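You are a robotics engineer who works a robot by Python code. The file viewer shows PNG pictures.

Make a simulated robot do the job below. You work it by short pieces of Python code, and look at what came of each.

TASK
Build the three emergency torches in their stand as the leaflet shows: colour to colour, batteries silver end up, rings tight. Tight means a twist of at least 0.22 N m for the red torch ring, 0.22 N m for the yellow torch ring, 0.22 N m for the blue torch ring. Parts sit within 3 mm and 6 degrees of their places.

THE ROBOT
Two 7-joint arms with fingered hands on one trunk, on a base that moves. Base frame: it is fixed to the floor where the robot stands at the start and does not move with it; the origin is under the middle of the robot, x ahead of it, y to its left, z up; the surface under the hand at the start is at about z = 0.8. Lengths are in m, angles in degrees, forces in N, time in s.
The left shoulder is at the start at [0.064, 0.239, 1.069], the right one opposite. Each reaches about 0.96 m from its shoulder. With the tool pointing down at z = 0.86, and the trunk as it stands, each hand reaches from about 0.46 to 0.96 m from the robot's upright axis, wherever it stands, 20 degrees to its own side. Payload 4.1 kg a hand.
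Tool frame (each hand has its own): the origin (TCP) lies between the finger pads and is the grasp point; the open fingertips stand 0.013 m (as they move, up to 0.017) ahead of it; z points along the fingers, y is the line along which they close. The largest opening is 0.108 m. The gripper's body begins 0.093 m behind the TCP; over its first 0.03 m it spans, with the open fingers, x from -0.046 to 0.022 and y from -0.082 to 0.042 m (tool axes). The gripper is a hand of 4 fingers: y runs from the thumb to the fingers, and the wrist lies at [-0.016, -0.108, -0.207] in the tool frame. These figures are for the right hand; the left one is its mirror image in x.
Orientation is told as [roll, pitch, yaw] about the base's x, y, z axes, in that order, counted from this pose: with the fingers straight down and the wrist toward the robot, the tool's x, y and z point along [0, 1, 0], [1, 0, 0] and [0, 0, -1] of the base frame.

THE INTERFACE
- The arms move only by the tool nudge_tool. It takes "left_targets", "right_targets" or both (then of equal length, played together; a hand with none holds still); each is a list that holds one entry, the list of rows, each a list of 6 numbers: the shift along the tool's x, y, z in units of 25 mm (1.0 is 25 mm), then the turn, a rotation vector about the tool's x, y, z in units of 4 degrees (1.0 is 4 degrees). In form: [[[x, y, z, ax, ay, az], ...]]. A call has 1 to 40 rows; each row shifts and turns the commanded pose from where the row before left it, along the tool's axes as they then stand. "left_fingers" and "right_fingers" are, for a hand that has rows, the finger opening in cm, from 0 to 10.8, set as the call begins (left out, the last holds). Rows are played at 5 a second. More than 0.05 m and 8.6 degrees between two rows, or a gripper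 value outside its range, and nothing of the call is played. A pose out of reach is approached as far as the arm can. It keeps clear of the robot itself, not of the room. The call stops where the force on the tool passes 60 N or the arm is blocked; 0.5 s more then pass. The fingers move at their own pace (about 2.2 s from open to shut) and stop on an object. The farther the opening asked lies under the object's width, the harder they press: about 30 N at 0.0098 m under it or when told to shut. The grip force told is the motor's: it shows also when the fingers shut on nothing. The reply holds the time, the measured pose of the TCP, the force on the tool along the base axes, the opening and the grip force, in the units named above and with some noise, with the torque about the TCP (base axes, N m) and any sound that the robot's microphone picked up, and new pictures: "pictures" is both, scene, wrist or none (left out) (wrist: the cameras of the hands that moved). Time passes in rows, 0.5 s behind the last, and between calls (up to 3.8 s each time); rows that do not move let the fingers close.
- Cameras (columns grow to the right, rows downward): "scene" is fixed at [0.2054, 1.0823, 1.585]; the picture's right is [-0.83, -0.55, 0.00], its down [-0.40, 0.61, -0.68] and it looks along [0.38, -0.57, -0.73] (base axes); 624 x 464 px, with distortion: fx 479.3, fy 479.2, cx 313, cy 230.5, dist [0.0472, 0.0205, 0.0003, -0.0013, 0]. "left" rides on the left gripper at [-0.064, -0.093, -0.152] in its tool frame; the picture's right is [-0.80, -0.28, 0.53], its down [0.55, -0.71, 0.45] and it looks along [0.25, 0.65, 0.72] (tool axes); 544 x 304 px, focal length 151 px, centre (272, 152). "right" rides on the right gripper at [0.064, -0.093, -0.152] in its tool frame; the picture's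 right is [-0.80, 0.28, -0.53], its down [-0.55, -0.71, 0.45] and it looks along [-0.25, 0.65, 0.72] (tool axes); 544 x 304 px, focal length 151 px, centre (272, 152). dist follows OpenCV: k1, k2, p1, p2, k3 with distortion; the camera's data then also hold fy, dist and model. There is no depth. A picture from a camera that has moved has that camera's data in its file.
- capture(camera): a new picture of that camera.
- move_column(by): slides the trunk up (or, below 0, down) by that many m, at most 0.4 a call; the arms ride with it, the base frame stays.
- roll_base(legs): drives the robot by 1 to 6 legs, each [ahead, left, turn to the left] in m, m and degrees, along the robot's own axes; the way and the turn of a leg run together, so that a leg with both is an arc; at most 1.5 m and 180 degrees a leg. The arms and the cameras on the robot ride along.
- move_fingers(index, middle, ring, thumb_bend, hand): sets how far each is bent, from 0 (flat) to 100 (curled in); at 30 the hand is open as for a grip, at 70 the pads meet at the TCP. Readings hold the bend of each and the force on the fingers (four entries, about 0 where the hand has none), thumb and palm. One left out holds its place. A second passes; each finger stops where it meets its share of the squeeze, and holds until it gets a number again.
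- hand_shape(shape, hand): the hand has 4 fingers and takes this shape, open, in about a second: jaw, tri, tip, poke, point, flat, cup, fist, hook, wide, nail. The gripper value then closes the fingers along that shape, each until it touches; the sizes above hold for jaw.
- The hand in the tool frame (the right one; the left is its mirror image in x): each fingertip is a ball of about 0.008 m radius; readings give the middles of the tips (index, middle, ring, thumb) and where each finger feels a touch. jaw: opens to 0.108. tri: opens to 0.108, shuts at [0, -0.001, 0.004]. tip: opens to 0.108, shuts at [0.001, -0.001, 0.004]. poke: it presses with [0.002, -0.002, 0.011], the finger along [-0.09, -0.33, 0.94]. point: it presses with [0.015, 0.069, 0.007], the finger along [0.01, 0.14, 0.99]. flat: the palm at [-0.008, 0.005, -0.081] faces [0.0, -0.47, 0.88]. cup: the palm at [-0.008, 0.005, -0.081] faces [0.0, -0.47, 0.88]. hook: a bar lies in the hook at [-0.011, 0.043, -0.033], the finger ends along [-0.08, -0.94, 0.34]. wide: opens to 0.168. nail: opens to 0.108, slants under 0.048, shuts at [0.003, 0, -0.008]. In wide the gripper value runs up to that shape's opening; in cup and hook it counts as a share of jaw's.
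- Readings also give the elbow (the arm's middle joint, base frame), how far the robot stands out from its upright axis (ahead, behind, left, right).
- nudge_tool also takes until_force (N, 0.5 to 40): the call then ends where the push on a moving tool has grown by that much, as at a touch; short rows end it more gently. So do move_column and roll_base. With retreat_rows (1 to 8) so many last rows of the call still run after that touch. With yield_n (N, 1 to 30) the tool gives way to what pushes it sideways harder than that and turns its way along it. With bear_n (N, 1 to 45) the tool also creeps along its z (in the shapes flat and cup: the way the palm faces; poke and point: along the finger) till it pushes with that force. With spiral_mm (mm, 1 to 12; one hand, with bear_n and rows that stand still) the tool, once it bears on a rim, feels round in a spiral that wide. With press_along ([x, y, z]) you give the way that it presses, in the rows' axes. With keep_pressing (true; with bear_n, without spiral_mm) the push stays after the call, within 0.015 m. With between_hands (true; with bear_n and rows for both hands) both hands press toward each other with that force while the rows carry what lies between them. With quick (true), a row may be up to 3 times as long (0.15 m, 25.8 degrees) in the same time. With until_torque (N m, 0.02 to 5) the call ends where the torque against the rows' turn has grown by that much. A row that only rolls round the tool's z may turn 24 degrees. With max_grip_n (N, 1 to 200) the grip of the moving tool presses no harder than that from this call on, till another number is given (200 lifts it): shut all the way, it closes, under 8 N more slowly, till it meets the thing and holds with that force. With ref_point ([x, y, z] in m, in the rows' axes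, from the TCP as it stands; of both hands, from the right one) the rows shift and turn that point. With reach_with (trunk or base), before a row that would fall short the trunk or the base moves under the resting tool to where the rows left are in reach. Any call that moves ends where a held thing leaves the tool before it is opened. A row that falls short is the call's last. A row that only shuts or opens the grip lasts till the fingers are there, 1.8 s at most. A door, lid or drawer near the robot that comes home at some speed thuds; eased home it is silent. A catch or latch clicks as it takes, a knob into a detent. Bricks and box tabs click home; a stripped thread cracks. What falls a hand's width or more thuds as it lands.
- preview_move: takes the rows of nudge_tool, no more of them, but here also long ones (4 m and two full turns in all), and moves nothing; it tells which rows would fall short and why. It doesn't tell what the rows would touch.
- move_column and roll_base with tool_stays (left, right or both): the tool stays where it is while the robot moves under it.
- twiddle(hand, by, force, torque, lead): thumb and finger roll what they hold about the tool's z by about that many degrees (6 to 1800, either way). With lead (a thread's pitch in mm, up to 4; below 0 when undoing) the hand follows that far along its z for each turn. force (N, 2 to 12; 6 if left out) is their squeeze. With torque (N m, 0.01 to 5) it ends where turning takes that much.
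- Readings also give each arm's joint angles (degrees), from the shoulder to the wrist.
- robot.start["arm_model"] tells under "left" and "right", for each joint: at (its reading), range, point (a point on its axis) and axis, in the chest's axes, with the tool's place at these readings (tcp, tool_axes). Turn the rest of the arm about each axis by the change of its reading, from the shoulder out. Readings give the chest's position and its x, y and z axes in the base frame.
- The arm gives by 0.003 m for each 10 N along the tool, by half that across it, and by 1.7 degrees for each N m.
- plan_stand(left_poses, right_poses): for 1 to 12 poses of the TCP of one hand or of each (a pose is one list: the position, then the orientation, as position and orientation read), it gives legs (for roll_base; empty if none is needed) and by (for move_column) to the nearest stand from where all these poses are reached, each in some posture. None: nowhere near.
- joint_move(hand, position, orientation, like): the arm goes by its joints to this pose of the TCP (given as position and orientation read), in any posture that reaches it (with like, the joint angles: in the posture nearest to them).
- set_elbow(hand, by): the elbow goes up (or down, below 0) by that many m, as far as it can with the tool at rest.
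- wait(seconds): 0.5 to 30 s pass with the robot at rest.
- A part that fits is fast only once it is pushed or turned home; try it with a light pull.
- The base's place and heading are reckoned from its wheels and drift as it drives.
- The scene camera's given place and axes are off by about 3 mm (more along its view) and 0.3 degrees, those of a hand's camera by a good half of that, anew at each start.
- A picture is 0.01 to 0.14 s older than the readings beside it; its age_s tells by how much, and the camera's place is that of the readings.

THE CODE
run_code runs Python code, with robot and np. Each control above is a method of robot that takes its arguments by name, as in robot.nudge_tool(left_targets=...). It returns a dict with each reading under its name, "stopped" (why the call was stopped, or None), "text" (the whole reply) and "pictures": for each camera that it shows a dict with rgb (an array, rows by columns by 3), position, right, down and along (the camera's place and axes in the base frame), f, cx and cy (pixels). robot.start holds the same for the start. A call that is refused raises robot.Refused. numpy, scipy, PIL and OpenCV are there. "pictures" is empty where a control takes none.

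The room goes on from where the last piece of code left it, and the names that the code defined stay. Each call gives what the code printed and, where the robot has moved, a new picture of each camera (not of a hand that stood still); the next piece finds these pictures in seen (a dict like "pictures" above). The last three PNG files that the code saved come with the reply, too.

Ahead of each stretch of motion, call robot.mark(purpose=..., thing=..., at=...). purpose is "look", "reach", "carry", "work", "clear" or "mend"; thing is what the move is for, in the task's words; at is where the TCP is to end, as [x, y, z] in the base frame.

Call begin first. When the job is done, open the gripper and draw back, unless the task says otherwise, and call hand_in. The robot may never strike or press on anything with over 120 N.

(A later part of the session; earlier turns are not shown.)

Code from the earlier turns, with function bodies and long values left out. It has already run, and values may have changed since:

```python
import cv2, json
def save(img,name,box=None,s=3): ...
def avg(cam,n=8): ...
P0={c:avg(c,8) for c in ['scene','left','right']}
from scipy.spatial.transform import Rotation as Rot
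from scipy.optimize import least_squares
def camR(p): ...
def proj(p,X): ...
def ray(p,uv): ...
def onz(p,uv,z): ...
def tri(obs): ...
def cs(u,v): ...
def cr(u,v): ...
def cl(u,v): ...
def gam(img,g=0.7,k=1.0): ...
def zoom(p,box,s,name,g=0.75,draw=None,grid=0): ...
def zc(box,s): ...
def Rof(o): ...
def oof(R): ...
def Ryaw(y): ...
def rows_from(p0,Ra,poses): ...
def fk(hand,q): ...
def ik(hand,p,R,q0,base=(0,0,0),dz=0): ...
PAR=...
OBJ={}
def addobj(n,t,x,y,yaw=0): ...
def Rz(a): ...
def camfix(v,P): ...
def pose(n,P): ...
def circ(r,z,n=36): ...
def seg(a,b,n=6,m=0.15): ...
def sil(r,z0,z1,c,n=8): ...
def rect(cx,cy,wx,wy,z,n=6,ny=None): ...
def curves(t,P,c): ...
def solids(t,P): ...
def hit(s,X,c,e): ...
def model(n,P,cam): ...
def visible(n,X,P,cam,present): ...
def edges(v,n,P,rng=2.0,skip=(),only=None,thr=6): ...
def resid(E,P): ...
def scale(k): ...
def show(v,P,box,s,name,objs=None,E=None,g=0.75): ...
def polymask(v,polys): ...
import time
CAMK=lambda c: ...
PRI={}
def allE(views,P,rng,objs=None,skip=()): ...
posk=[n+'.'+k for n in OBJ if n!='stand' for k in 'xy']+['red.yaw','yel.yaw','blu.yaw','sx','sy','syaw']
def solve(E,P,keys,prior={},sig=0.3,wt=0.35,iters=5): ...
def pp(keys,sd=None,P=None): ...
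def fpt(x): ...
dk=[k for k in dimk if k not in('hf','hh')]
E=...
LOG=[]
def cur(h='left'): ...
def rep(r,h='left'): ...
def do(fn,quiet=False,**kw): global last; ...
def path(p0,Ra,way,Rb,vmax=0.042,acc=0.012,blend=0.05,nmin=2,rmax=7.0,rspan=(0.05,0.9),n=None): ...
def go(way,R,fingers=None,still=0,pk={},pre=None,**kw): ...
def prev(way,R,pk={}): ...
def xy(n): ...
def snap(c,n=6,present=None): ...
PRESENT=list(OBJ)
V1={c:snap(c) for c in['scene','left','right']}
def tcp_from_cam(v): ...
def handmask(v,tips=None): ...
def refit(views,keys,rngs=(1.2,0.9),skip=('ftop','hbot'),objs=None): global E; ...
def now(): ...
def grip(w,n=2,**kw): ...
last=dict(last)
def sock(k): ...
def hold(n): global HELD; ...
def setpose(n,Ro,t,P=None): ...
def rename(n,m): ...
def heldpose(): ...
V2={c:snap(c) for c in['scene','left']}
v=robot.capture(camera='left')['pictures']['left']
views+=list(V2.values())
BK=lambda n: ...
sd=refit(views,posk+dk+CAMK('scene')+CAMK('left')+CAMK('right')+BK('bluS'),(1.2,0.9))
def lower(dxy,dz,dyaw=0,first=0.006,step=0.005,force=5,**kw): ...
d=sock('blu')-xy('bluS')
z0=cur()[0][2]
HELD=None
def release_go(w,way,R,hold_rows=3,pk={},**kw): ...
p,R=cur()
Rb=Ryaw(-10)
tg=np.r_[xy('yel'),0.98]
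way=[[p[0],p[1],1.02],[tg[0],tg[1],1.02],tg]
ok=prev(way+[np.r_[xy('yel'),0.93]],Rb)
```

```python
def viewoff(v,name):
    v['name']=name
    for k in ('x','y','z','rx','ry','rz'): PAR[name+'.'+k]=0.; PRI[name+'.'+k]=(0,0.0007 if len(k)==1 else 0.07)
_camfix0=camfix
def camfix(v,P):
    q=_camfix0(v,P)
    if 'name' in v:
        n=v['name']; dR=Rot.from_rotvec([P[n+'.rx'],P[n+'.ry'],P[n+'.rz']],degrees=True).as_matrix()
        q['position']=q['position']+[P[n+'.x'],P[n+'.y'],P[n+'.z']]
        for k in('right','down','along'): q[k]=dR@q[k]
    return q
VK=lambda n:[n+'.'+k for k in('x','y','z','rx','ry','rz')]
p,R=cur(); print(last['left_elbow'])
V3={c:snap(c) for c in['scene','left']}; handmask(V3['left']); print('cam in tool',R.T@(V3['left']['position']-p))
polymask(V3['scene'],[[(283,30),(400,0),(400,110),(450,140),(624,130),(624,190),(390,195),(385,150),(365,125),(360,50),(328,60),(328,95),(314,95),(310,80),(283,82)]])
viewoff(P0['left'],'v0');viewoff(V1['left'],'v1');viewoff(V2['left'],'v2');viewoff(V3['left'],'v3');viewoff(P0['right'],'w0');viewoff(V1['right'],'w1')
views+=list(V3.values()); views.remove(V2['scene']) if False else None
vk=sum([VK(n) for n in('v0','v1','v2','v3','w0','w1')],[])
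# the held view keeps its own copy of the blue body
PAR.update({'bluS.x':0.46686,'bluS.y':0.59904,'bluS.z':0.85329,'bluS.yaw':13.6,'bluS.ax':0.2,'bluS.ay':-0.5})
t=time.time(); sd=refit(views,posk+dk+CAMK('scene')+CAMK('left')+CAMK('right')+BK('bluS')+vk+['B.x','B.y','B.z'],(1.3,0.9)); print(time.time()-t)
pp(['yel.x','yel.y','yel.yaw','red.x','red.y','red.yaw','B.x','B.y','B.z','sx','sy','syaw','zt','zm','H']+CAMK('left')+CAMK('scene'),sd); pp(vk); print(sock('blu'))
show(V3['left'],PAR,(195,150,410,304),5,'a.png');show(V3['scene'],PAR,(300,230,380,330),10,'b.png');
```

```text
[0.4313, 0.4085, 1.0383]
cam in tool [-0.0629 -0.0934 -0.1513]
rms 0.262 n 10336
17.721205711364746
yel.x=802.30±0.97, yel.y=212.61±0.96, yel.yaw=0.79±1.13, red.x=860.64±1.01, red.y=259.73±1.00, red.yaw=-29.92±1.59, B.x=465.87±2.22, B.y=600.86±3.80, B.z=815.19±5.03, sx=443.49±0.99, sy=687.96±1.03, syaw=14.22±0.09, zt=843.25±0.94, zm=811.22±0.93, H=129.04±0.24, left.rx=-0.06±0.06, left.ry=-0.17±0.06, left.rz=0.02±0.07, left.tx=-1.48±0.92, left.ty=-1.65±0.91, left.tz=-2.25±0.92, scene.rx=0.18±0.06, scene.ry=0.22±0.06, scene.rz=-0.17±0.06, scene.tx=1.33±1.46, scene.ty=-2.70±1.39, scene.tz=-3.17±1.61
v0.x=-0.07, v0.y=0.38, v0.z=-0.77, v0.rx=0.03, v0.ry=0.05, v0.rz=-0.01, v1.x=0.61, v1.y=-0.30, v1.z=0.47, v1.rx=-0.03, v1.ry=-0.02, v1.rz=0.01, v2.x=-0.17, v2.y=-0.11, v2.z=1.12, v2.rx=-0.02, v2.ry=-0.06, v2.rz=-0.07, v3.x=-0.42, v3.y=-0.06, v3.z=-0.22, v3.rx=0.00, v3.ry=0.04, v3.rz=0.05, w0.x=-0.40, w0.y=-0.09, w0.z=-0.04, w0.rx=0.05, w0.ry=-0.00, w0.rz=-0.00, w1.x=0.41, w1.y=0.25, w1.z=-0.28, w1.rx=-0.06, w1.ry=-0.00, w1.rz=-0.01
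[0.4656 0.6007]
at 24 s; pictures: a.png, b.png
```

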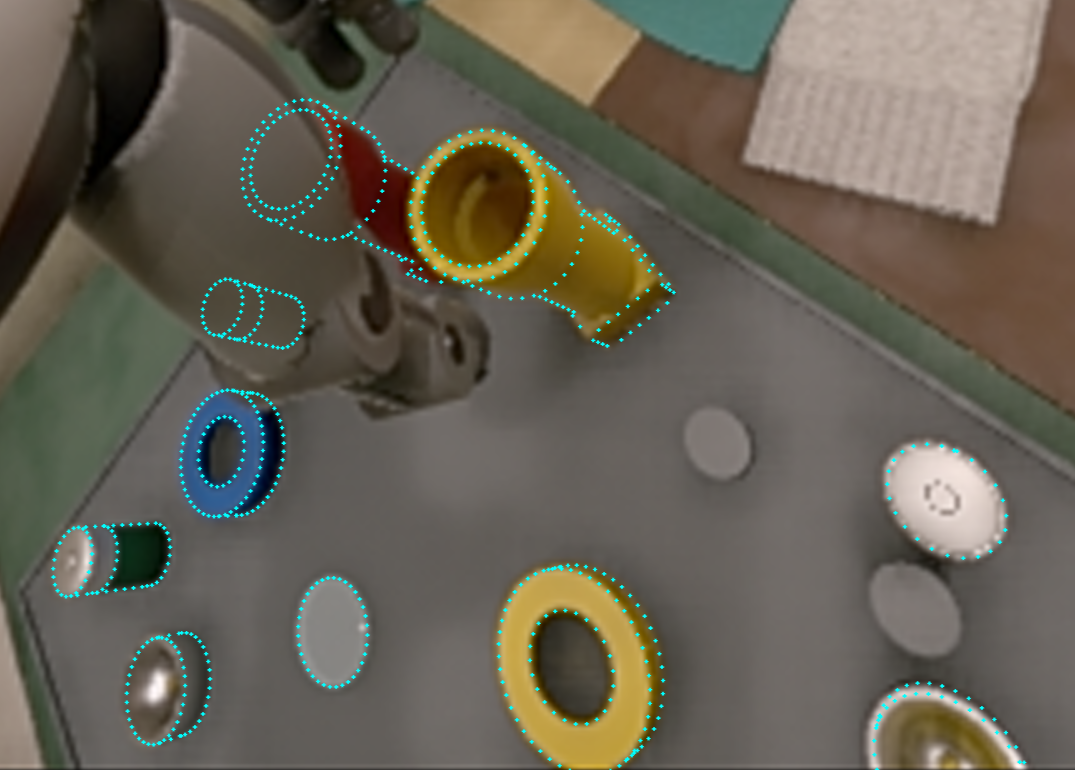

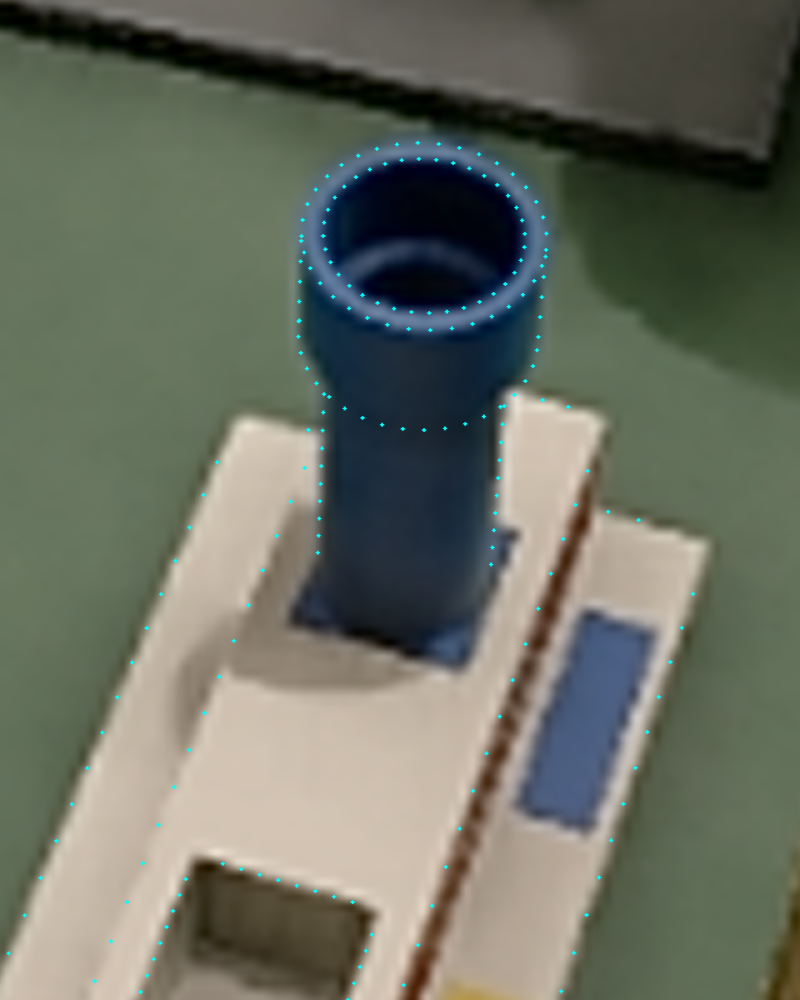

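```python
PAR['hf']=0.029
R=Ryaw(-10); tg=np.r_[xy('yel'),0.931]-R@np.array([0.001,0,0])
go([tg],R,pk=dict(vmax=0.02,acc=0.008),still=0)
grip(0,n=1,max_grip_n=20); print(last['left_fingertips'],last.get('left_touch'))
if 0.03<last['left_grip_width']<0.045 and last['left_finger forces'][4]>8:
    hold('yel'); rename('yel','yelS'); HELD=('yelS',)+HELD[1:]
    p,R=cur(); Rb=Ryaw(oof(R)[2]+PAR['syaw']-PAR['yel.yaw']); tg=np.r_[sock('yel'),PAR['zt']+0.012]-Rb@HELD[2]; print(tg)
    # pass the blue body on the far side, foot clear above the batteries
    way=[[p[0],p[1],1.02],[0.60,0.66,1.02],[tg[0],tg[1],1.0],tg]
    if prev(way,Rb):
        robot.mark(purpose='carry',thing='yellow torch body',at=[float(tg[0]),float(tg[1]),0.935])
        ps=path(p,R,way,Rb,blend=0.06,vmax=0.038,acc=0.01)
        print('min dist to blue',min(np.linalg.norm(a[0][:2]-xy('B')) for a in ps),'to red',[round(np.linalg.norm(a[0][:2]-xy('red')),3) for a in ps[:9]],[round(a[0][2],3) for a in ps[:9]])
```

```text
t 25.0 stop: None | p [0.802, 0.211, 0.9313] o [-0.1, -0.1, -10.3] F [0.6, -0.1, 0.8] T [-0.02, 0.04, -0.01] w 0.067 g 0.0 ff [0.0, 0.0, 0.1, 0.0, 0.0, 0.1]
    {"left joints allow a turn about the tool's z of": [70.0, -110.0]}
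t 27.1 stop: None | p [0.8019, 0.2109, 0.9317] o [-0.1, -0.1, -10.3] F [-0.9, 0.4, -0.9] T [0.02, 0.0, -0.04] w 0.0318 g 19.8 ff [9.0, 8.6, 0.0, 0.0, 18.8, 0.0]
    {'left_mean force': [-0.02, 0.09, 0.25], 'left_touch': [[-0.0069, 0.0188, 0.0039], [0.0079, 0.0183, 0.0048], None, [0.0024, -0.022, 0.0029]], "left joints allow a turn about the tool's z of": [70.0, -110.0]}
[[-0.0108, 0.0223, 0.0048], [0.0103, 0.0223, 0.0037], [0.0266, -0.0065, -0.066], [0.002, -0.0286, 0.003]] [[-0.0069, 0.0188, 0.0039], [0.0079, 0.0183, 0.0048], None, [0.0024, -0.022, 0.0029]]
held yel [ 0.002  -0.0001  0.1205]
[0.4437 0.686  0.9757]
every row is in reach
min dist to blue 0.08086884527518085 to red [np.float64(0.076), np.float64(0.076), np.float64(0.075), np.float64(0.075), np.float64(0.088), np.float64(0.114), np.float64(0.144), np.float64(0.178), np.float64(0.213)] [np.float64(0.942), np.float64(0.961), np.float64(0.991), np.float64(1.016), np.float64(1.02), np.float64(1.02), np.float64(1.02), np.float64(1.02), np.float64(1.02)]
at 27 s; pictures: scene, left
```

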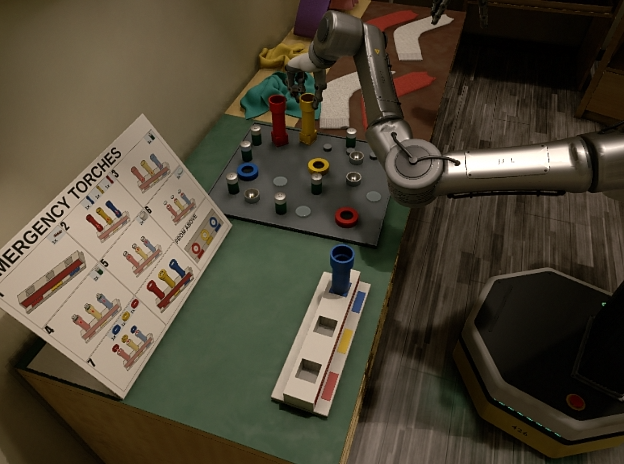

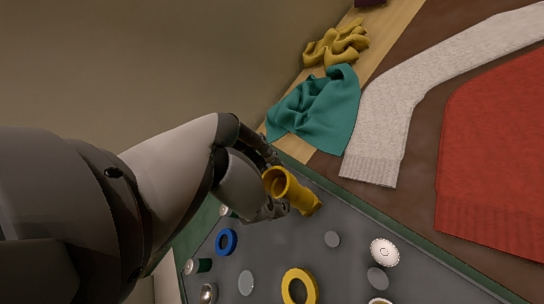

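```python
sc_=camfix(V3['scene'],PAR)
print('leaflet foot',onz(sc_,(123.5,399.5),0.803),onz(sc_,(232,225),0.803))
print('leaflet top right',tri([(sc_,(142.5,113.5)),(camfix(V2['left'],PAR),(201,45))]))
print(last['left_elbow'],last['left_joint angles'])
for fn,r in LOG: print(fn,r['left_position'],r['left_elbow'],r['left_joint angles'])
```

```text
leaflet foot [0.6627 0.9696 0.803 ] [0.7739 0.5611 0.803 ]
leaflet top right (array([0.9162, 0.6018, 1.0655]), [[-0.0, 0.1], [-0.0, -0.1]])
[0.4246, 0.414, 1.0091] [66.2, 43.0, -41.4, 86.0, 52.6, -80.3, 35.8]
hand_shape [0.4173, 0.5286, 1.0621] [0.0464, 0.628, 1.0602] [-16.5, 85.0, 55.1, 127.3, 91.8, -91.7, 29.8]
nudge_tool [0.5893, 0.1883, 0.9867] [0.2564, 0.4601, 1.3132] [-47.2, 146.3, 52.4, 125.5, 75.8, -40.6, 76.9]
nudge_tool [0.5868, 0.1854, 0.9319] [0.2815, 0.4666, 1.2821] [-56.9, 146.6, 54.1, 126.9, 62.0, -40.5, 85.1]
nudge_tool [0.587, 0.1855, 0.9318] [0.2815, 0.4666, 1.2821] [-56.9, 146.6, 54.1, 126.9, 62.0, -40.5, 85.1]
nudge_tool [0.4666, 0.5972, 0.9749] [0.0191, 0.6161, 1.1206] [-42.3, 92.0, 52.4, 114.9, 92.0, -62.2, 13.7]
wait [0.4667, 0.5972, 0.975] [0.0191, 0.6161, 1.1206] [-42.3, 92.0, 52.4, 114.9, 92.1, -62.2, 13.7]
nudge_tool [0.4664, 0.5975, 0.9355] [0.0138, 0.6165, 1.1112] [-42.9, 91.0, 46.8, 116.3, 88.3, -57.0, 15.0]
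nudge_tool [0.466, 0.5988, 0.9354] [0.0131, 0.6161, 1.1096] [-42.9, 90.9, 46.9, 116.4, 88.3, -57.0, 14.9]
nudge_tool [0.801, 0.2128, 0.9791] [0.4313, 0.4085, 1.0383] [70.6, 43.8, -40.7, 85.1, 55.3, -84.1, 35.6]
nudge_tool [0.802, 0.211, 0.9313] [0.4246, 0.414, 1.0091] [66.2, 43.0, -41.4, 86.0, 52.6, -80.2, 35.8]
nudge_tool [0.8019, 0.2109, 0.9317] [0.4246, 0.414, 1.0091] [66.2, 43.0, -41.4, 86.0, 52.6, -80.3, 35.8]
at 27 s; pictures: none, as the robot has not moved
```

```python
go(way,Rb,still=2,pk=dict(blend=0.06,vmax=0.038,acc=0.01)); print(last['left_touch'],last['left_elbow'])
CT2=np.array([-0.0629,-0.0928,-0.1511])
def snapL(name,n=6,useread=True):
    v=snap('left',n); p,R=cur(); Rc=tcp_from_cam(v)[1]; d=Rc.T@(v['position']-p); print('cam in tool',d)
    if useread: v['position']=p+Rc@CT2
    handmask(v); viewoff(v,name)
    for k in 'xyz': PRI[name+'.'+k]=(0,0.0005)
    return v
def scenemask(v,keep_r=0.0):
    # hand as seen by the fixed camera: balls along thumb and fingers, and the hand's body
    p,R=cur(); tips=np.array(last['left_fingertips']); cam=camfix(v,PAR); m=np.zeros(v['rgb'].shape[:2],np.uint8)
    def ball(x,r):
        X=p+R@np.array(x); uv=proj(cam,X)[0]; cv2.circle(m,tuple(np.round(uv).astype(int).tolist()),int(np.ceil(r*479/((X-cam['position'])@cam['along']))),1,-1)
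    for t in np.linspace(0,1,8):
        ball(tips[3]+t*np.array([0,-0.022,-0.035]),0.010+0.003*t); ball(tips[3]+np.array([0,-0.022,-0.035])+t*np.array([0,-0.01,-0.06]),0.014)
        for i in(0,1):
            if tips[i][2]>-0.025: ball(tips[i]+t*np.array([0,0.025,-0.03]),0.010); ball(tips[i]+np.array([0,0.025,-0.03])*1+t*np.array([0,-0.005,-0.06]),0.013)
        ball([0.027,0.04-0.04*t,-0.04-0.02*t],0.014); ball([0.01,0.03-0.14*t,-0.1-0.1*t],0.04)
    e=np.array(last['left_elbow']); w=p+R@np.array([0.016,-0.108,-0.207])
    for t in np.linspace(0,1,10): ball(R.T@(w+t*(e-w)-p),0.06)
    v['mask']=m>0
heldpose()
V4={'left':snapL('v4'),'scene':snap('scene')}; scenemask(V4['scene'])
def fitheld(V,n,extra=[],rngs=(1.5,1.0,0.9),tilt=1.5,ps=0.002,skip=('ftop','hbot')):
    ks=BK(n) if OBJ[n]=='body' else [k for k in BK(n) if not k.endswith('yaw')]
    print('pred',end=' ');pp(ks)
    for k in ks: PRI[k]=(PAR[k],tilt if scale(k)==1 else ps)
    ks=ks+VK(V['left']['name'])+extra; sd=refit(list(V.values()),ks,rngs,skip=skip); pp(ks,sd)
fitheld(V4,'yelS'); print(sock('yel'))
show(V4['left'],PAR,(240,150,380,290),7,'a.png',E=E);show(V4['scene'],PAR,(290,230,380,350),9,'b.png',E=E);
```

```text
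t 33.2 stop: None | p [0.4429, 0.6864, 0.9748] o [0.0, 0.2, 3.1] F [-0.2, -0.7, -1.2] T [0.0, 0.0, 0.0] w 0.0317 g 19.5 ff [10.1, 10.1, 0.0, 0.1, 19.6, 0.1]
    {'left_mean force': [-0.05, 0.1, -0.47], 'left_touch': [[-0.0081, 0.0193, 0.004], [0.0083, 0.0174, 0.0039], None, [0.0021, -0.0225, 0.0032]], "left joints allow a turn about the tool's z of": [90.0, -120.0]}
[[-0.0081, 0.0193, 0.004], [0.0083, 0.0174, 0.0039], None, [0.0021, -0.0225, 0.0032]] [0.042, 0.6193, 1.0152]
cam in tool [-0.0634 -0.0921 -0.1512]
pred yelS.x=442.25, yelS.y=688.33, yelS.z=854.32, yelS.yaw=14.19, yelS.ax=0.08, yelS.ay=0.30
rms 0.258 n 2326
yelS.x=442.01±0.40, yelS.y=685.47±0.42, yelS.z=854.23±0.68, yelS.yaw=14.29±0.99, yelS.ax=-1.44±0.27, yelS.ay=0.60±0.32, v4.x=-0.12±0.21, v4.y=-0.35±0.24, v4.z=0.77±0.27, v4.rx=-0.04±0.04, v4.ry=-0.01±0.03, v4.rz=-0.08±0.02
[0.4435 0.688 ]
at 33 s; pictures: scene, left, a.png, b.png
```

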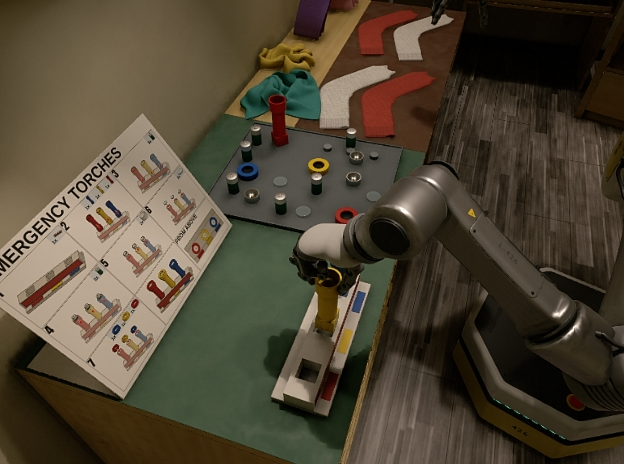

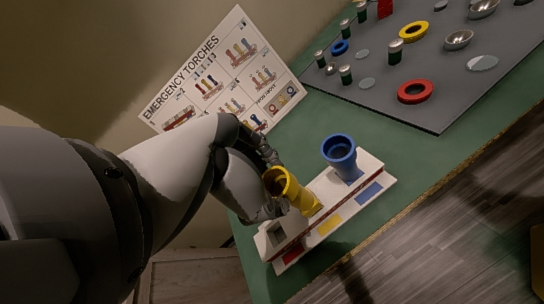

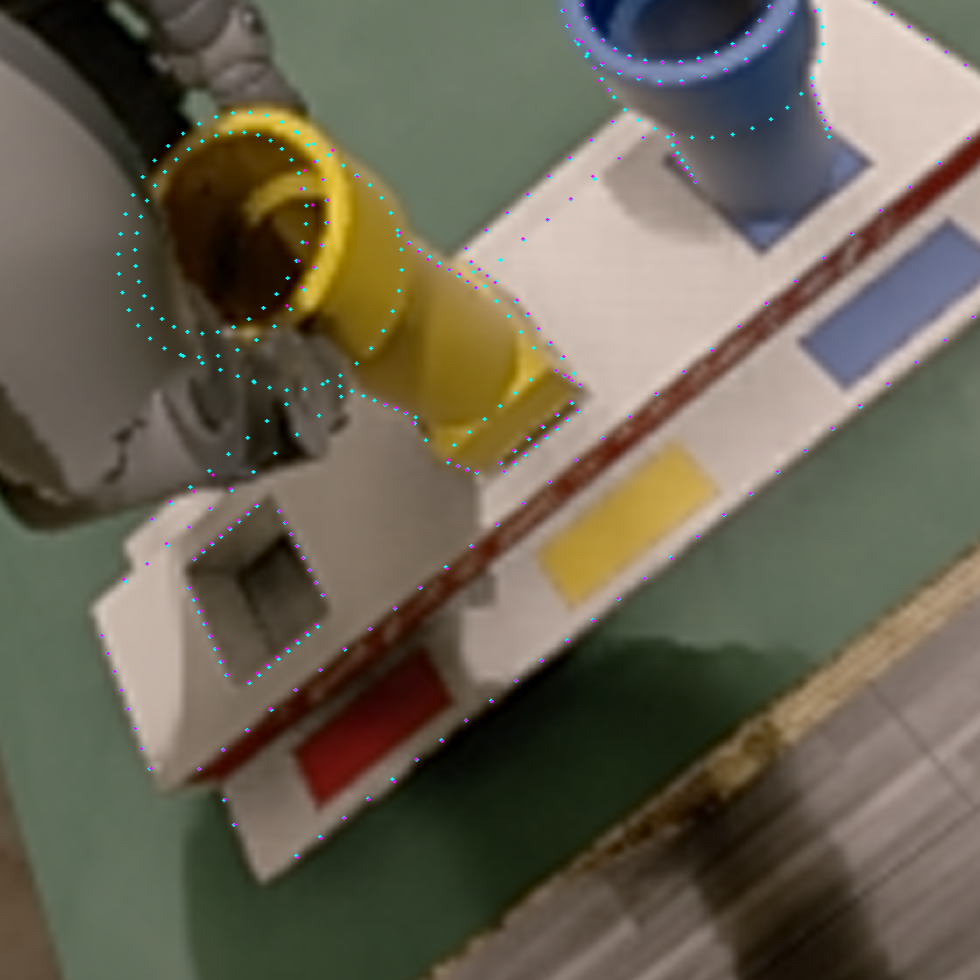

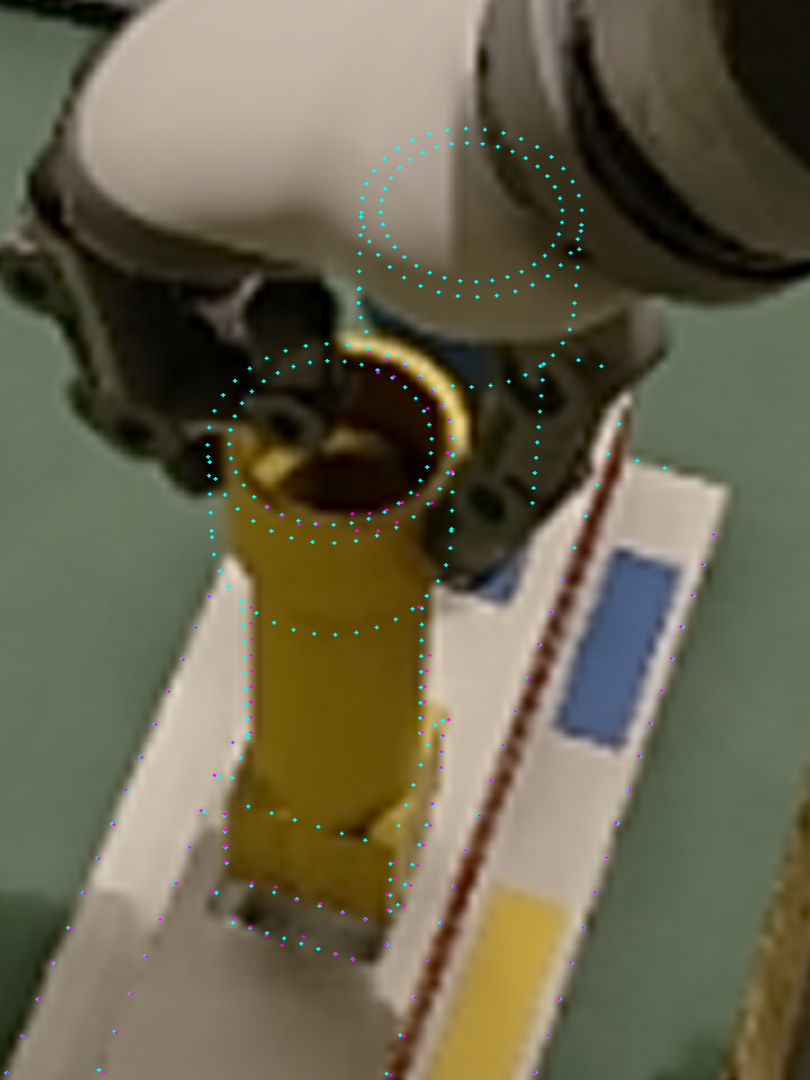

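```python
def tipcentre(r,pen=0.0):
    t=np.array(last['left_fingertips'])[[0,1,3]]
    s=least_squares(lambda c:np.hypot(t[:,0]-c[0],t[:,1]-c[1])-c[2],[0,0,r+0.008]); return s.x
print(tipcentre(0.0215),last['left_fingertips'])
HELD=(HELD[0],HELD[1],np.array([-0.0015,-0.002,0.1205])); heldpose()
fitheld(V4,'yelS',rngs=(1.3,1.0,0.9,0.9)); print(sock('yel'))
p,R=cur(); Ro,t=pose('yelS',PAR); print('foot in tool',R.T@(t-p),'head in tool',R.T@(t+Ro[:,2]*0.116-p))
show(V4['left'],PAR,(250,155,340,230),11,'a.png',E=E);show(V4['scene'],PAR,(300,255,360,345),11,'b.png',E=E);
```

```text
[-0.0003 -0.0014  0.0259] [[-0.0108, 0.0223, 0.0048], [0.0103, 0.0223, 0.0037], [0.027, -0.0049, -0.0712], [0.0016, -0.0272, 0.0033]]
pred yelS.x=440.56, yelS.y=684.77, yelS.z=854.31, yelS.yaw=14.19, yelS.ax=0.08, yelS.ay=0.30
rms 0.249 n 2352
yelS.x=442.11±0.37, yelS.y=685.66±0.41, yelS.z=854.24±0.47, yelS.yaw=14.32±0.97, yelS.ax=0.09±0.21, yelS.ay=-0.04±0.24, v4.x=-0.09±0.20, v4.y=-0.36±0.23, v4.z=0.79±0.27, v4.rx=-0.04±0.04, v4.ry=-0.01±0.03, v4.rz=-0.08±0.02
[0.4435 0.688 ]
foot in tool [-0.0007 -0.0004  0.1206] head in tool [-0.0009 -0.0009  0.0046]
at 33 s; pictures: a.png, b.png
```

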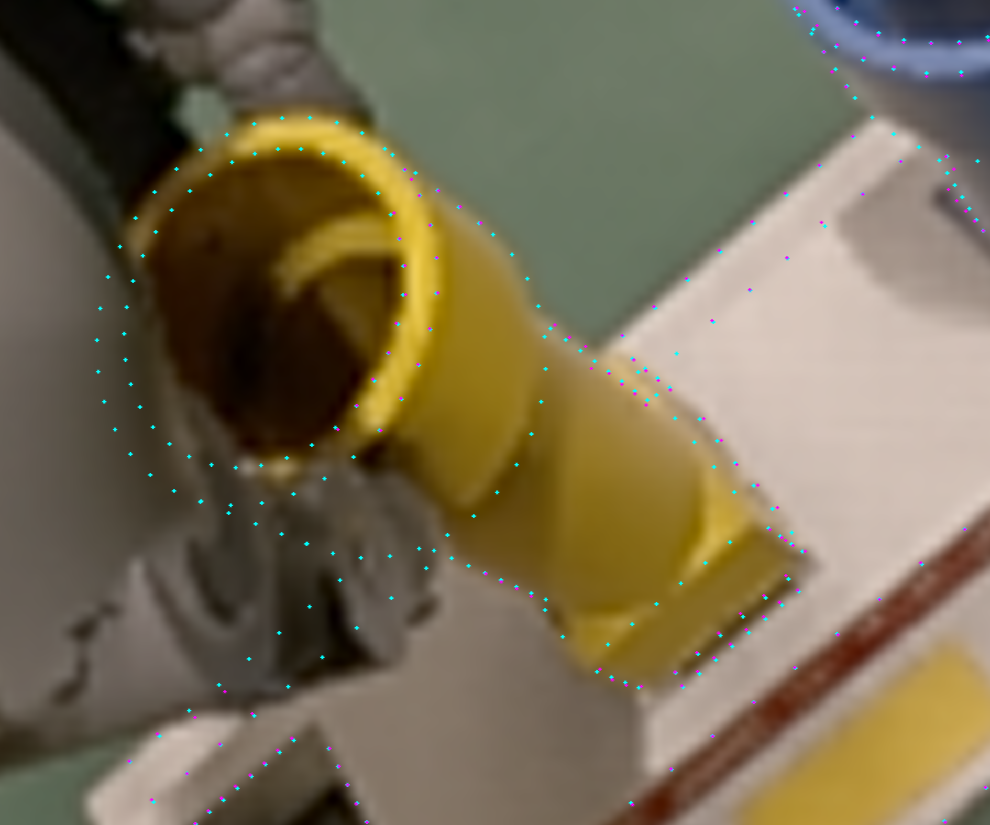

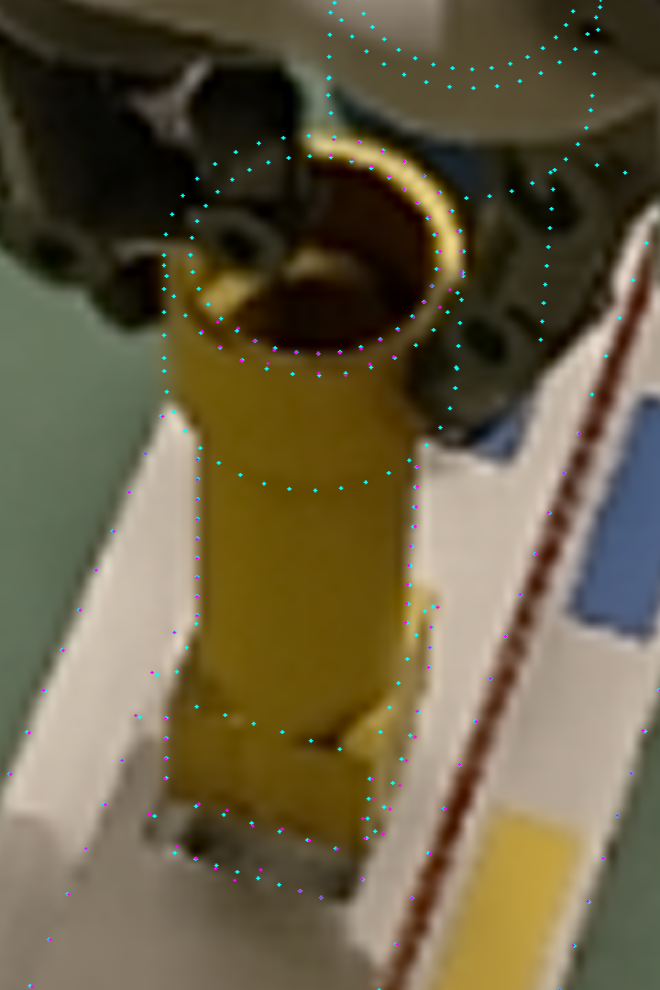

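```python
d=sock('yel')-xy('yelS'); p0=cur()[0]
lower(d,0.045,dyaw=0,first=0.005)
p1=cur()[0]; print('moved',p1-p0,'asked',d,'foot z',PAR['yelS.z']-(p0[2]-p1[2]))
```

```text
t 35.9 stop: stopped in row 10 (left hand): the force on the tool changed by as much as was asked; the commanded pose now lies on the row's line, as far along as the tool got | p [0.4448, 0.6869, 0.9368] o [0.0, 0.3, 3.1] F [0.3, 1.3, 0.3] T [0.02, 0.03, 0.0] w 0.0321 g 19.9 ff [11.8, 10.6, 0.0, 0.1, 19.2, 0.1]
    {'left_touch': [[-0.0063, 0.0192, 0.0034], [0.0065, 0.018, 0.0035], None, [0.002, -0.0214, 0.0025]], "left joints allow a turn about the tool's z of": [90.0, -160.0]}
moved [ 0.0019  0.0005 -0.038 ] asked [0.0014 0.0023] foot z 0.816240959784649
at 36 s; pictures: scene, left
```

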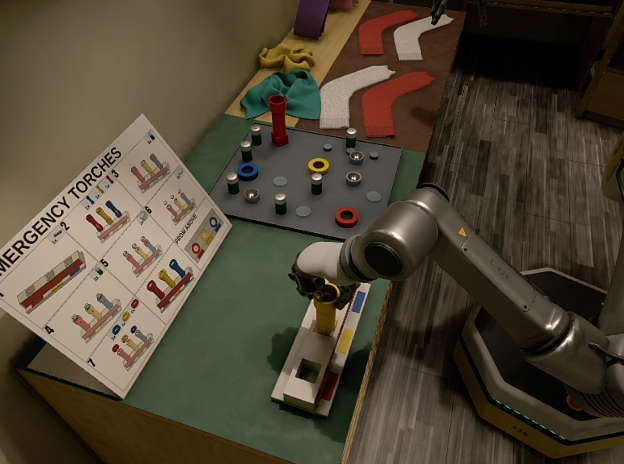

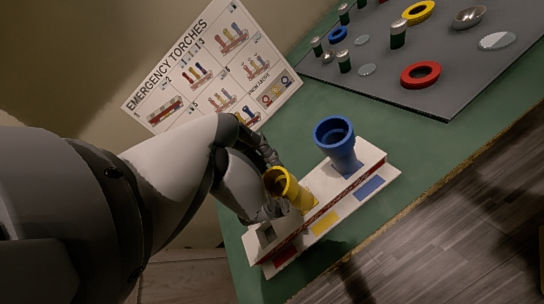

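```python
def settle_as(n,m,x):
    keep={k:PAR[k] for k in BK(n)}; rename(n,m); setpose(m,Rz(PAR['syaw']),x); PAR.update(keep)
settle_as('yelS','Y',np.r_[sock('yel'),0.8148]); HELD=None
p,R=cur(); Rb=Ryaw(-14); tg=np.r_[xy('red'),0.975]
way=[[p[0],p[1],1.03],[tg[0],tg[1],1.03],tg]
if prev(way+[np.r_[xy('red'),0.93]],Rb):
    robot.mark(purpose='clear',thing='yellow torch body',at=[float(p[0]),float(p[1]),1.0])
    grip(6.8,n=1)
    robot.mark(purpose='reach',thing='red torch body',at=[float(tg[0]),float(tg[1]),0.931])
    go(way,Rb,still=2,pk=dict(blend=0.05)); print(last['left_joint angles'],last['left_elbow'])
    V5={'left':snapL('v5'),'scene':snap('scene')}; scenemask(V5['scene'])
    sd=refit(list(V5.values())+[V1['scene'],V1['right'],P0['right']],VK('v5')+['red.x','red.y','red.yaw'],(1.5,1,0.9)); pp(list(sd),sd)
    show(V5['left'],PAR,(195,150,410,304),5,'a.png');show(V5['scene'],PAR,(290,230,380,350),8,'b.png');
```

```text
every row is in reach
t 37.5 stop: None | p [0.4455, 0.6862, 0.9348] o [0.0, 0.2, 3.1] F [-0.5, -0.1, -0.1] T [0.01, -0.01, 0.0] w 0.0672 g 0.0 ff [0.1, 0.1, 0.1, 0.0, 0.0, 0.0]
    {'left_mean force': [0.01, 0.01, 0.73], "left joints allow a turn about the tool's z of": [90.0, -160.0]}
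t 42.9 stop: None | p [0.8607, 0.2613, 0.9773] o [-0.1, -0.2, -14.0] F [0.2, -0.2, -0.2] T [0.03, 0.02, 0.04] w 0.0675 g 0.0 ff [0.1, 0.0, 0.0, 0.0, 0.0, 0.1]
    {'left_mean force': [0.03, -0.08, -0.15], "left joints allow a turn about the tool's z of": [30.0, -80.0]}
[76.2, 41.5, -41.4, 63.8, 61.4, -75.9, 17.1] [0.4424, 0.3863, 1.0609]
cam in tool [-0.063  -0.0932 -0.1512]
rms 0.255 n 5372
v5.x=-0.48±0.30, v5.y=0.81±0.31, v5.z=-0.15±0.28, v5.rx=0.07±0.05, v5.ry=0.06±0.06, v5.rz=0.02±0.04, red.x=860.74±0.23, red.y=259.79±0.22, red.yaw=-30.38±2.84
at 43 s; pictures: scene, left, a.png, b.png
```

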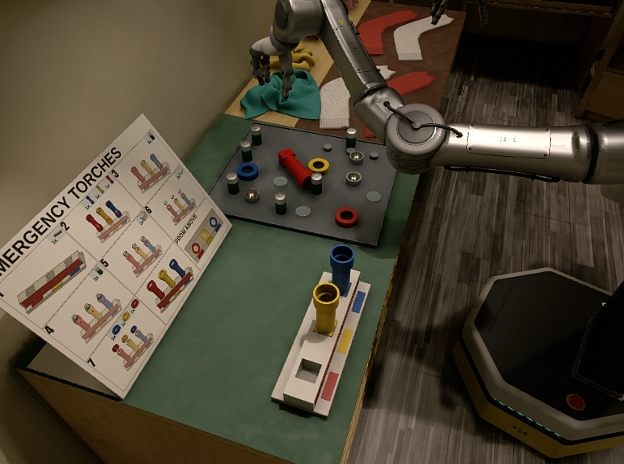

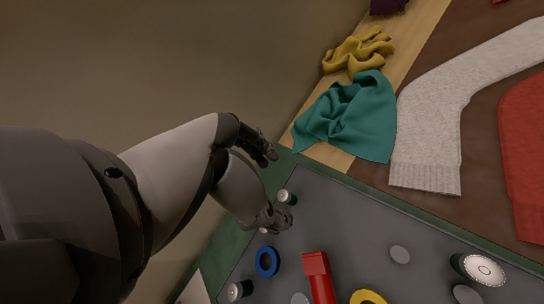

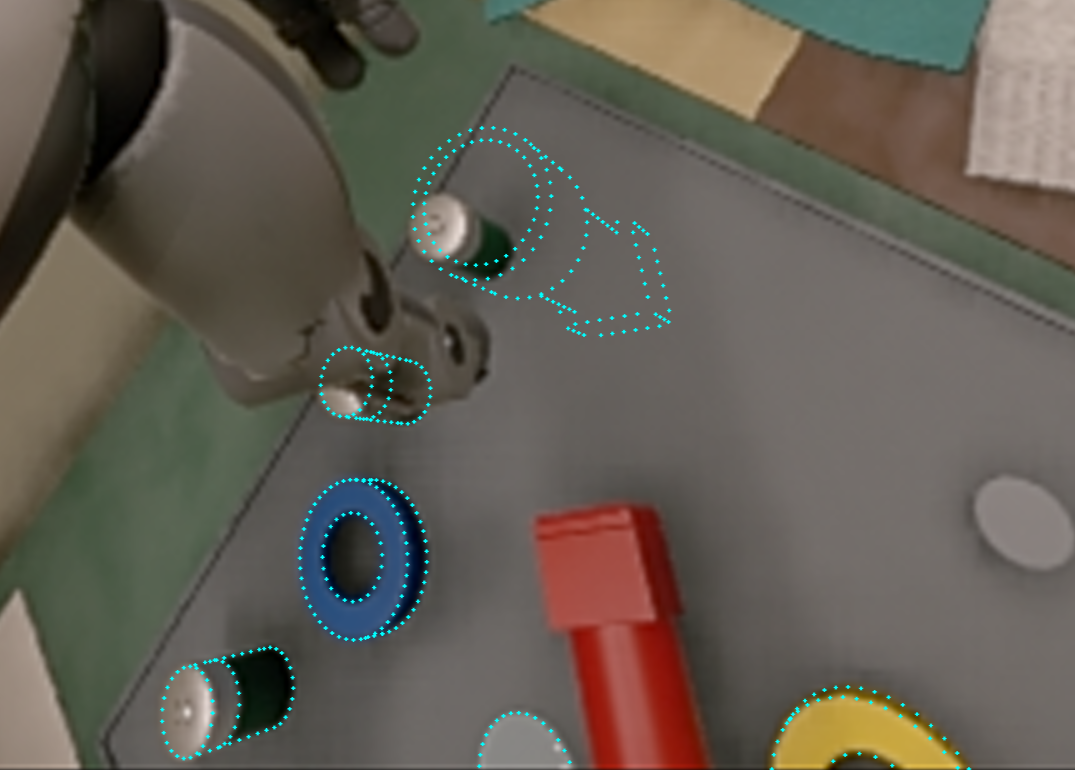

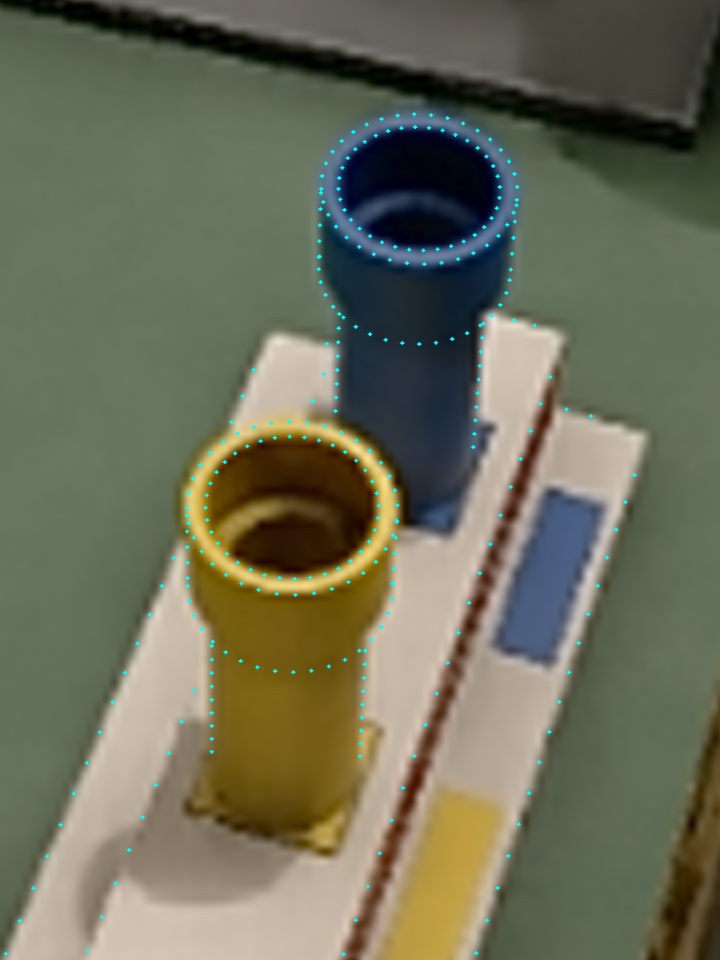

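```python
print(LOG[-1][1]['text'])
print([l for l in LOG[-2][1]['text'].split('\n') if not l.startswith(('left_','right_'))])
V5['right']=snap('right')
for v in V5.values(): v['present']=[n for n in v['present'] if n!='red']
show(V5['scene'],PAR,(215,110,405,235),6,'a.png');show(V5['right'],PAR,(0,0,225,135),5,'b.png');zoom(V5['left'],(215,190,440,304),5,'c.png');
```

```text
time: 42.9
left_position: [0.8607, 0.2613, 0.9773]
left_orientation: [-0.1, -0.2, -14.0]
left_force: [0.2, -0.2, -0.2]
left_mean force: [0.03, -0.08, -0.15]
left_wrist_torque: [0.03, 0.02, 0.04]
left_grip_width: 0.0675
left_gripper_force: 0.0
left_shape: tri
left_bend: [45.0, 45.0, 95.0, 45.0]
left_finger forces: [0.1, 0.0, 0.0, 0.0, 0.0, 0.1]
left_fingertips: [[-0.009, 0.0404, 0.0053], [0.0091, 0.0409, 0.0035], [0.027, -0.0071, -0.0607], [0.0036, -0.0419, 0.0022]]
left_joint angles: [76.2, 41.5, -41.4, 63.8, 61.4, -75.9, 17.1]
left_elbow: [0.4424, 0.3863, 1.0609]
right_position: [0.5805, -0.1602, 1.0381]
right_orientation: [0.0, -0.2, 15.1]
right_force: [0.6, -0.1, -0.6]
right_mean force: [0.07, 0.18, -0.01]
right_wrist_torque: [0.02, 0.02, 0.0]
right_grip_width: 0.1076
right_gripper_force: 0.0
right_shape: jaw
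right_bend: [30.0, 30.0, 30.0, 30.0]
right_finger forces: [0.0, 0.0, 0.0, 0.0, 0.0, 0.0]
right_fingertips: [[0.0092, 0.0611, 0.004], [-0.0099, 0.0619, 0.0035], [-0.0277, 0.0624, 0.0003], [-0.0071, -0.0605, 0.0018]]
right_joint angles: [85.2, 68.0, -52.4, 108.5, -99.4, 81.8, -134.3]
right_elbow: [0.3547, -0.5035, 1.1662]
left joints allow a turn about the tool's z of: [30.0, -80.0]
trunk travel left (down, up): [-0.574, 0.366]
robot x, y, heading: [-0.002, 0.0026, 0.2]
stands out: [0.938, 0.289, 0.469, 0.577]
chest position: [0.0052, -0.0004, 1.0655]
chest axes: [[1.0, 0.0, -0.0049], [0.0, 1.0, 0.0001], [0.0049, -0.0001, 1.0]]
['time: 37.5', "left joints allow a turn about the tool's z of: [90.0, -160.0]", 'trunk travel left (down, up): [-0.574, 0.366]', 'robot x, y, heading: [-0.002, 0.0026, 0.2]', 'stands out: [0.664, 0.289, 0.737, 0.576]', 'chest position: [0.0038, 0.0009, 1.0674]', 'chest axes: [[1.0, 0.0, -0.0029], [0.0, 1.0, -0.0013], [0.0029, 0.0013, 1.0]]']
at 43 s; pictures: a.png, b.png, c.png
```

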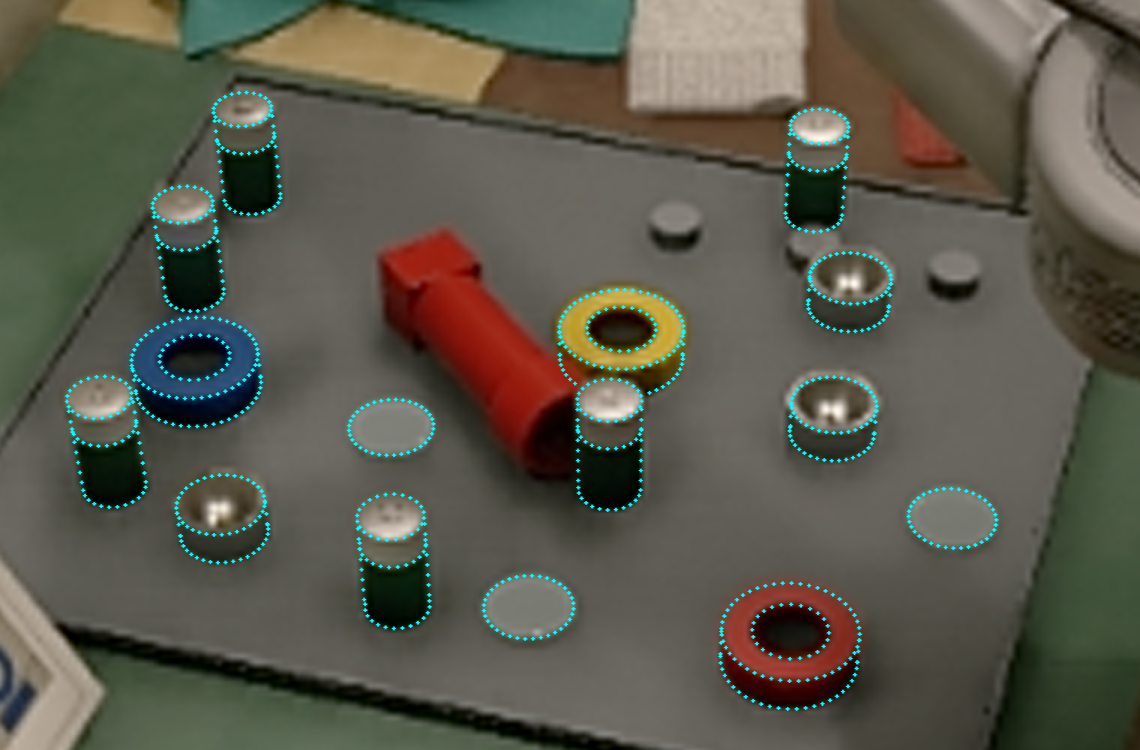

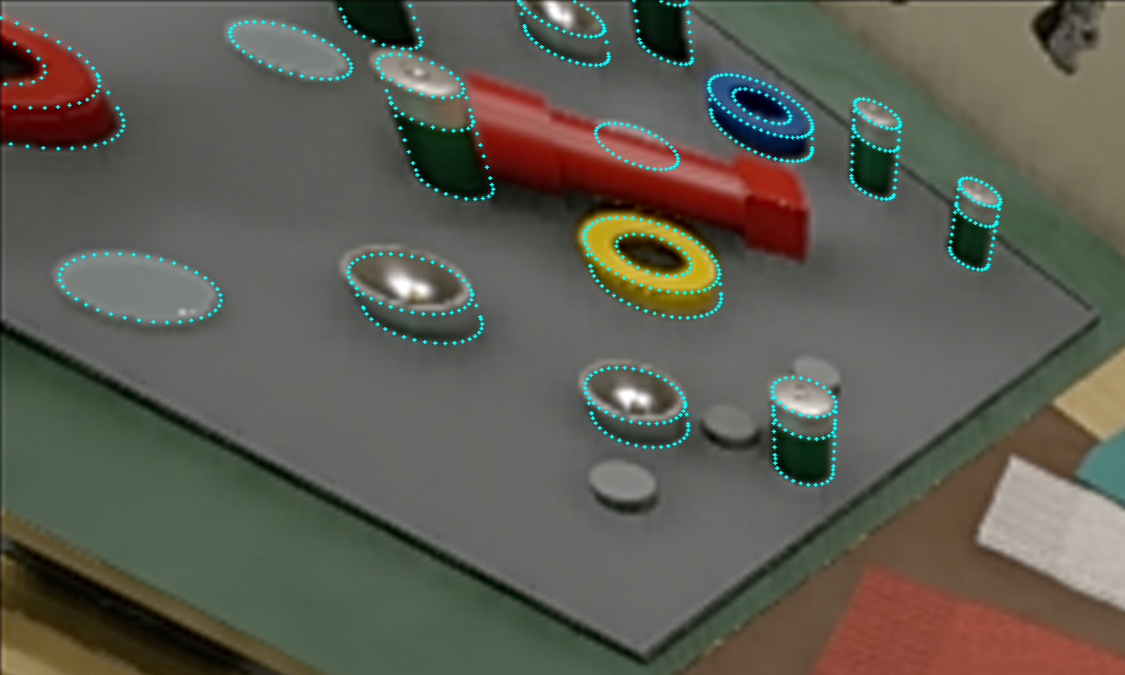

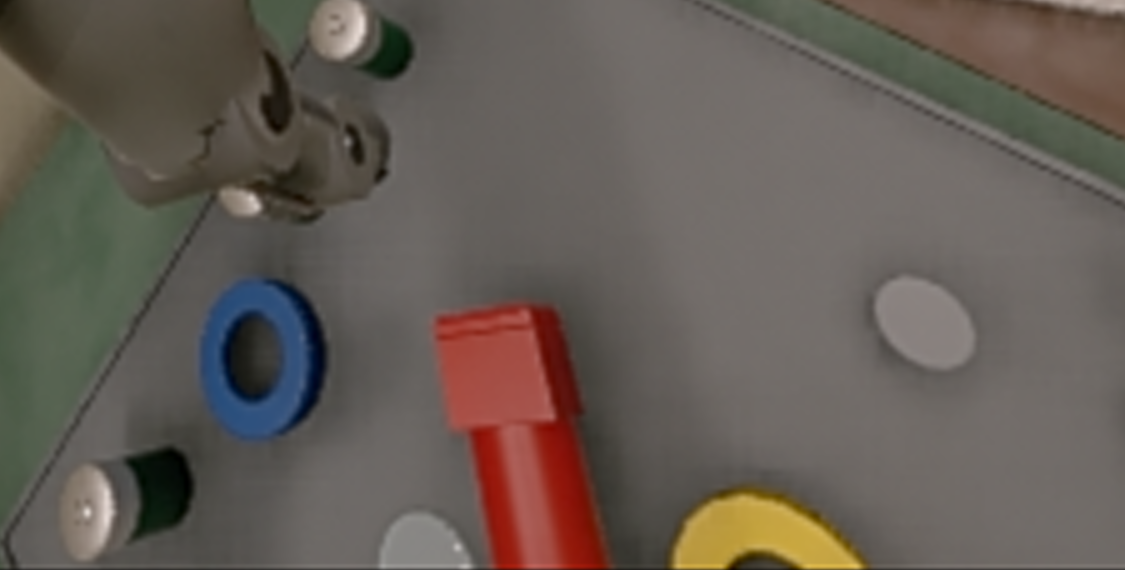

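```python
sc_=camfix(V5['scene'],PAR)
f_=onz(sc_,(215+415/6-.5,110+248/6-.5),0.844); h_=onz(sc_,(215+560/6-.5,110+430/6-.5),0.8325); print(f_,h_)
a=np.r_[h_[:2]-f_[:2],0];a/=np.linalg.norm(a);a[2]=0.038;a/=np.linalg.norm(a)
xx=np.cross([0,0,1.],a);xx/=np.linalg.norm(xx); Ro=np.c_[xx,np.cross(a,xx),a]
PRESENT.remove('red'); OBJ['redL']='body'; PRESENT.append('redL'); setpose('redL',Ro,np.r_[f_[:2],0.828])
for v in V5.values(): v['present']=list(PRESENT)
for k in BK('redL'): PRI.pop(k,None)
sd=refit(list(V5.values()),BK('redL'),(3,2,1.5,1,0.9),skip=(),objs=['redL']); pp(BK('redL'),sd)
Ro,t=pose('redL',PAR); print(Ro,t,t+Ro[:,2]*0.129)
for n in ['b5','ringY','lens1','b4','refl2','ringR','lens2']: print(n,(Ro.T@(np.r_[xy(n),0.83]-t))[[2,0]])
show(V5['scene'],PAR,(265,135,345,205),12,'a.png');show(V5['right'],PAR,(70,5,180,70),9,'b.png');show(V5['left'],PAR,(280,235,370,304),10,'c.png');
```

```text
[0.8024 0.3194 0.844 ] [0.6951 0.3705 0.8325]
rms 0.241 n 230
redL.x=804.15±0.33, redL.y=316.68±0.44, redL.z=827.19±0.62, redL.yaw=-116.42±1.36, redL.ax=-38.36±0.63, redL.ay=-78.46±0.46
[[-0.4395  0.039  -0.8974]
 [-0.8982 -0.0261  0.4388]
 [-0.0063  0.9989  0.0465]] [0.8042 0.3167 0.8272] [0.6884 0.3733 0.8332]
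b5 [0.1412 0.0108]
ringY [0.0735 0.0567]
lens1 [ 0.0669 -0.0484]
b4 [ 0.1567 -0.0931]
refl2 [0.1583 0.106 ]
ringR [0.2574 0.0205]
lens2 [ 0.1857 -0.0515]
at 43 s; pictures: a.png, b.png, c.png
```

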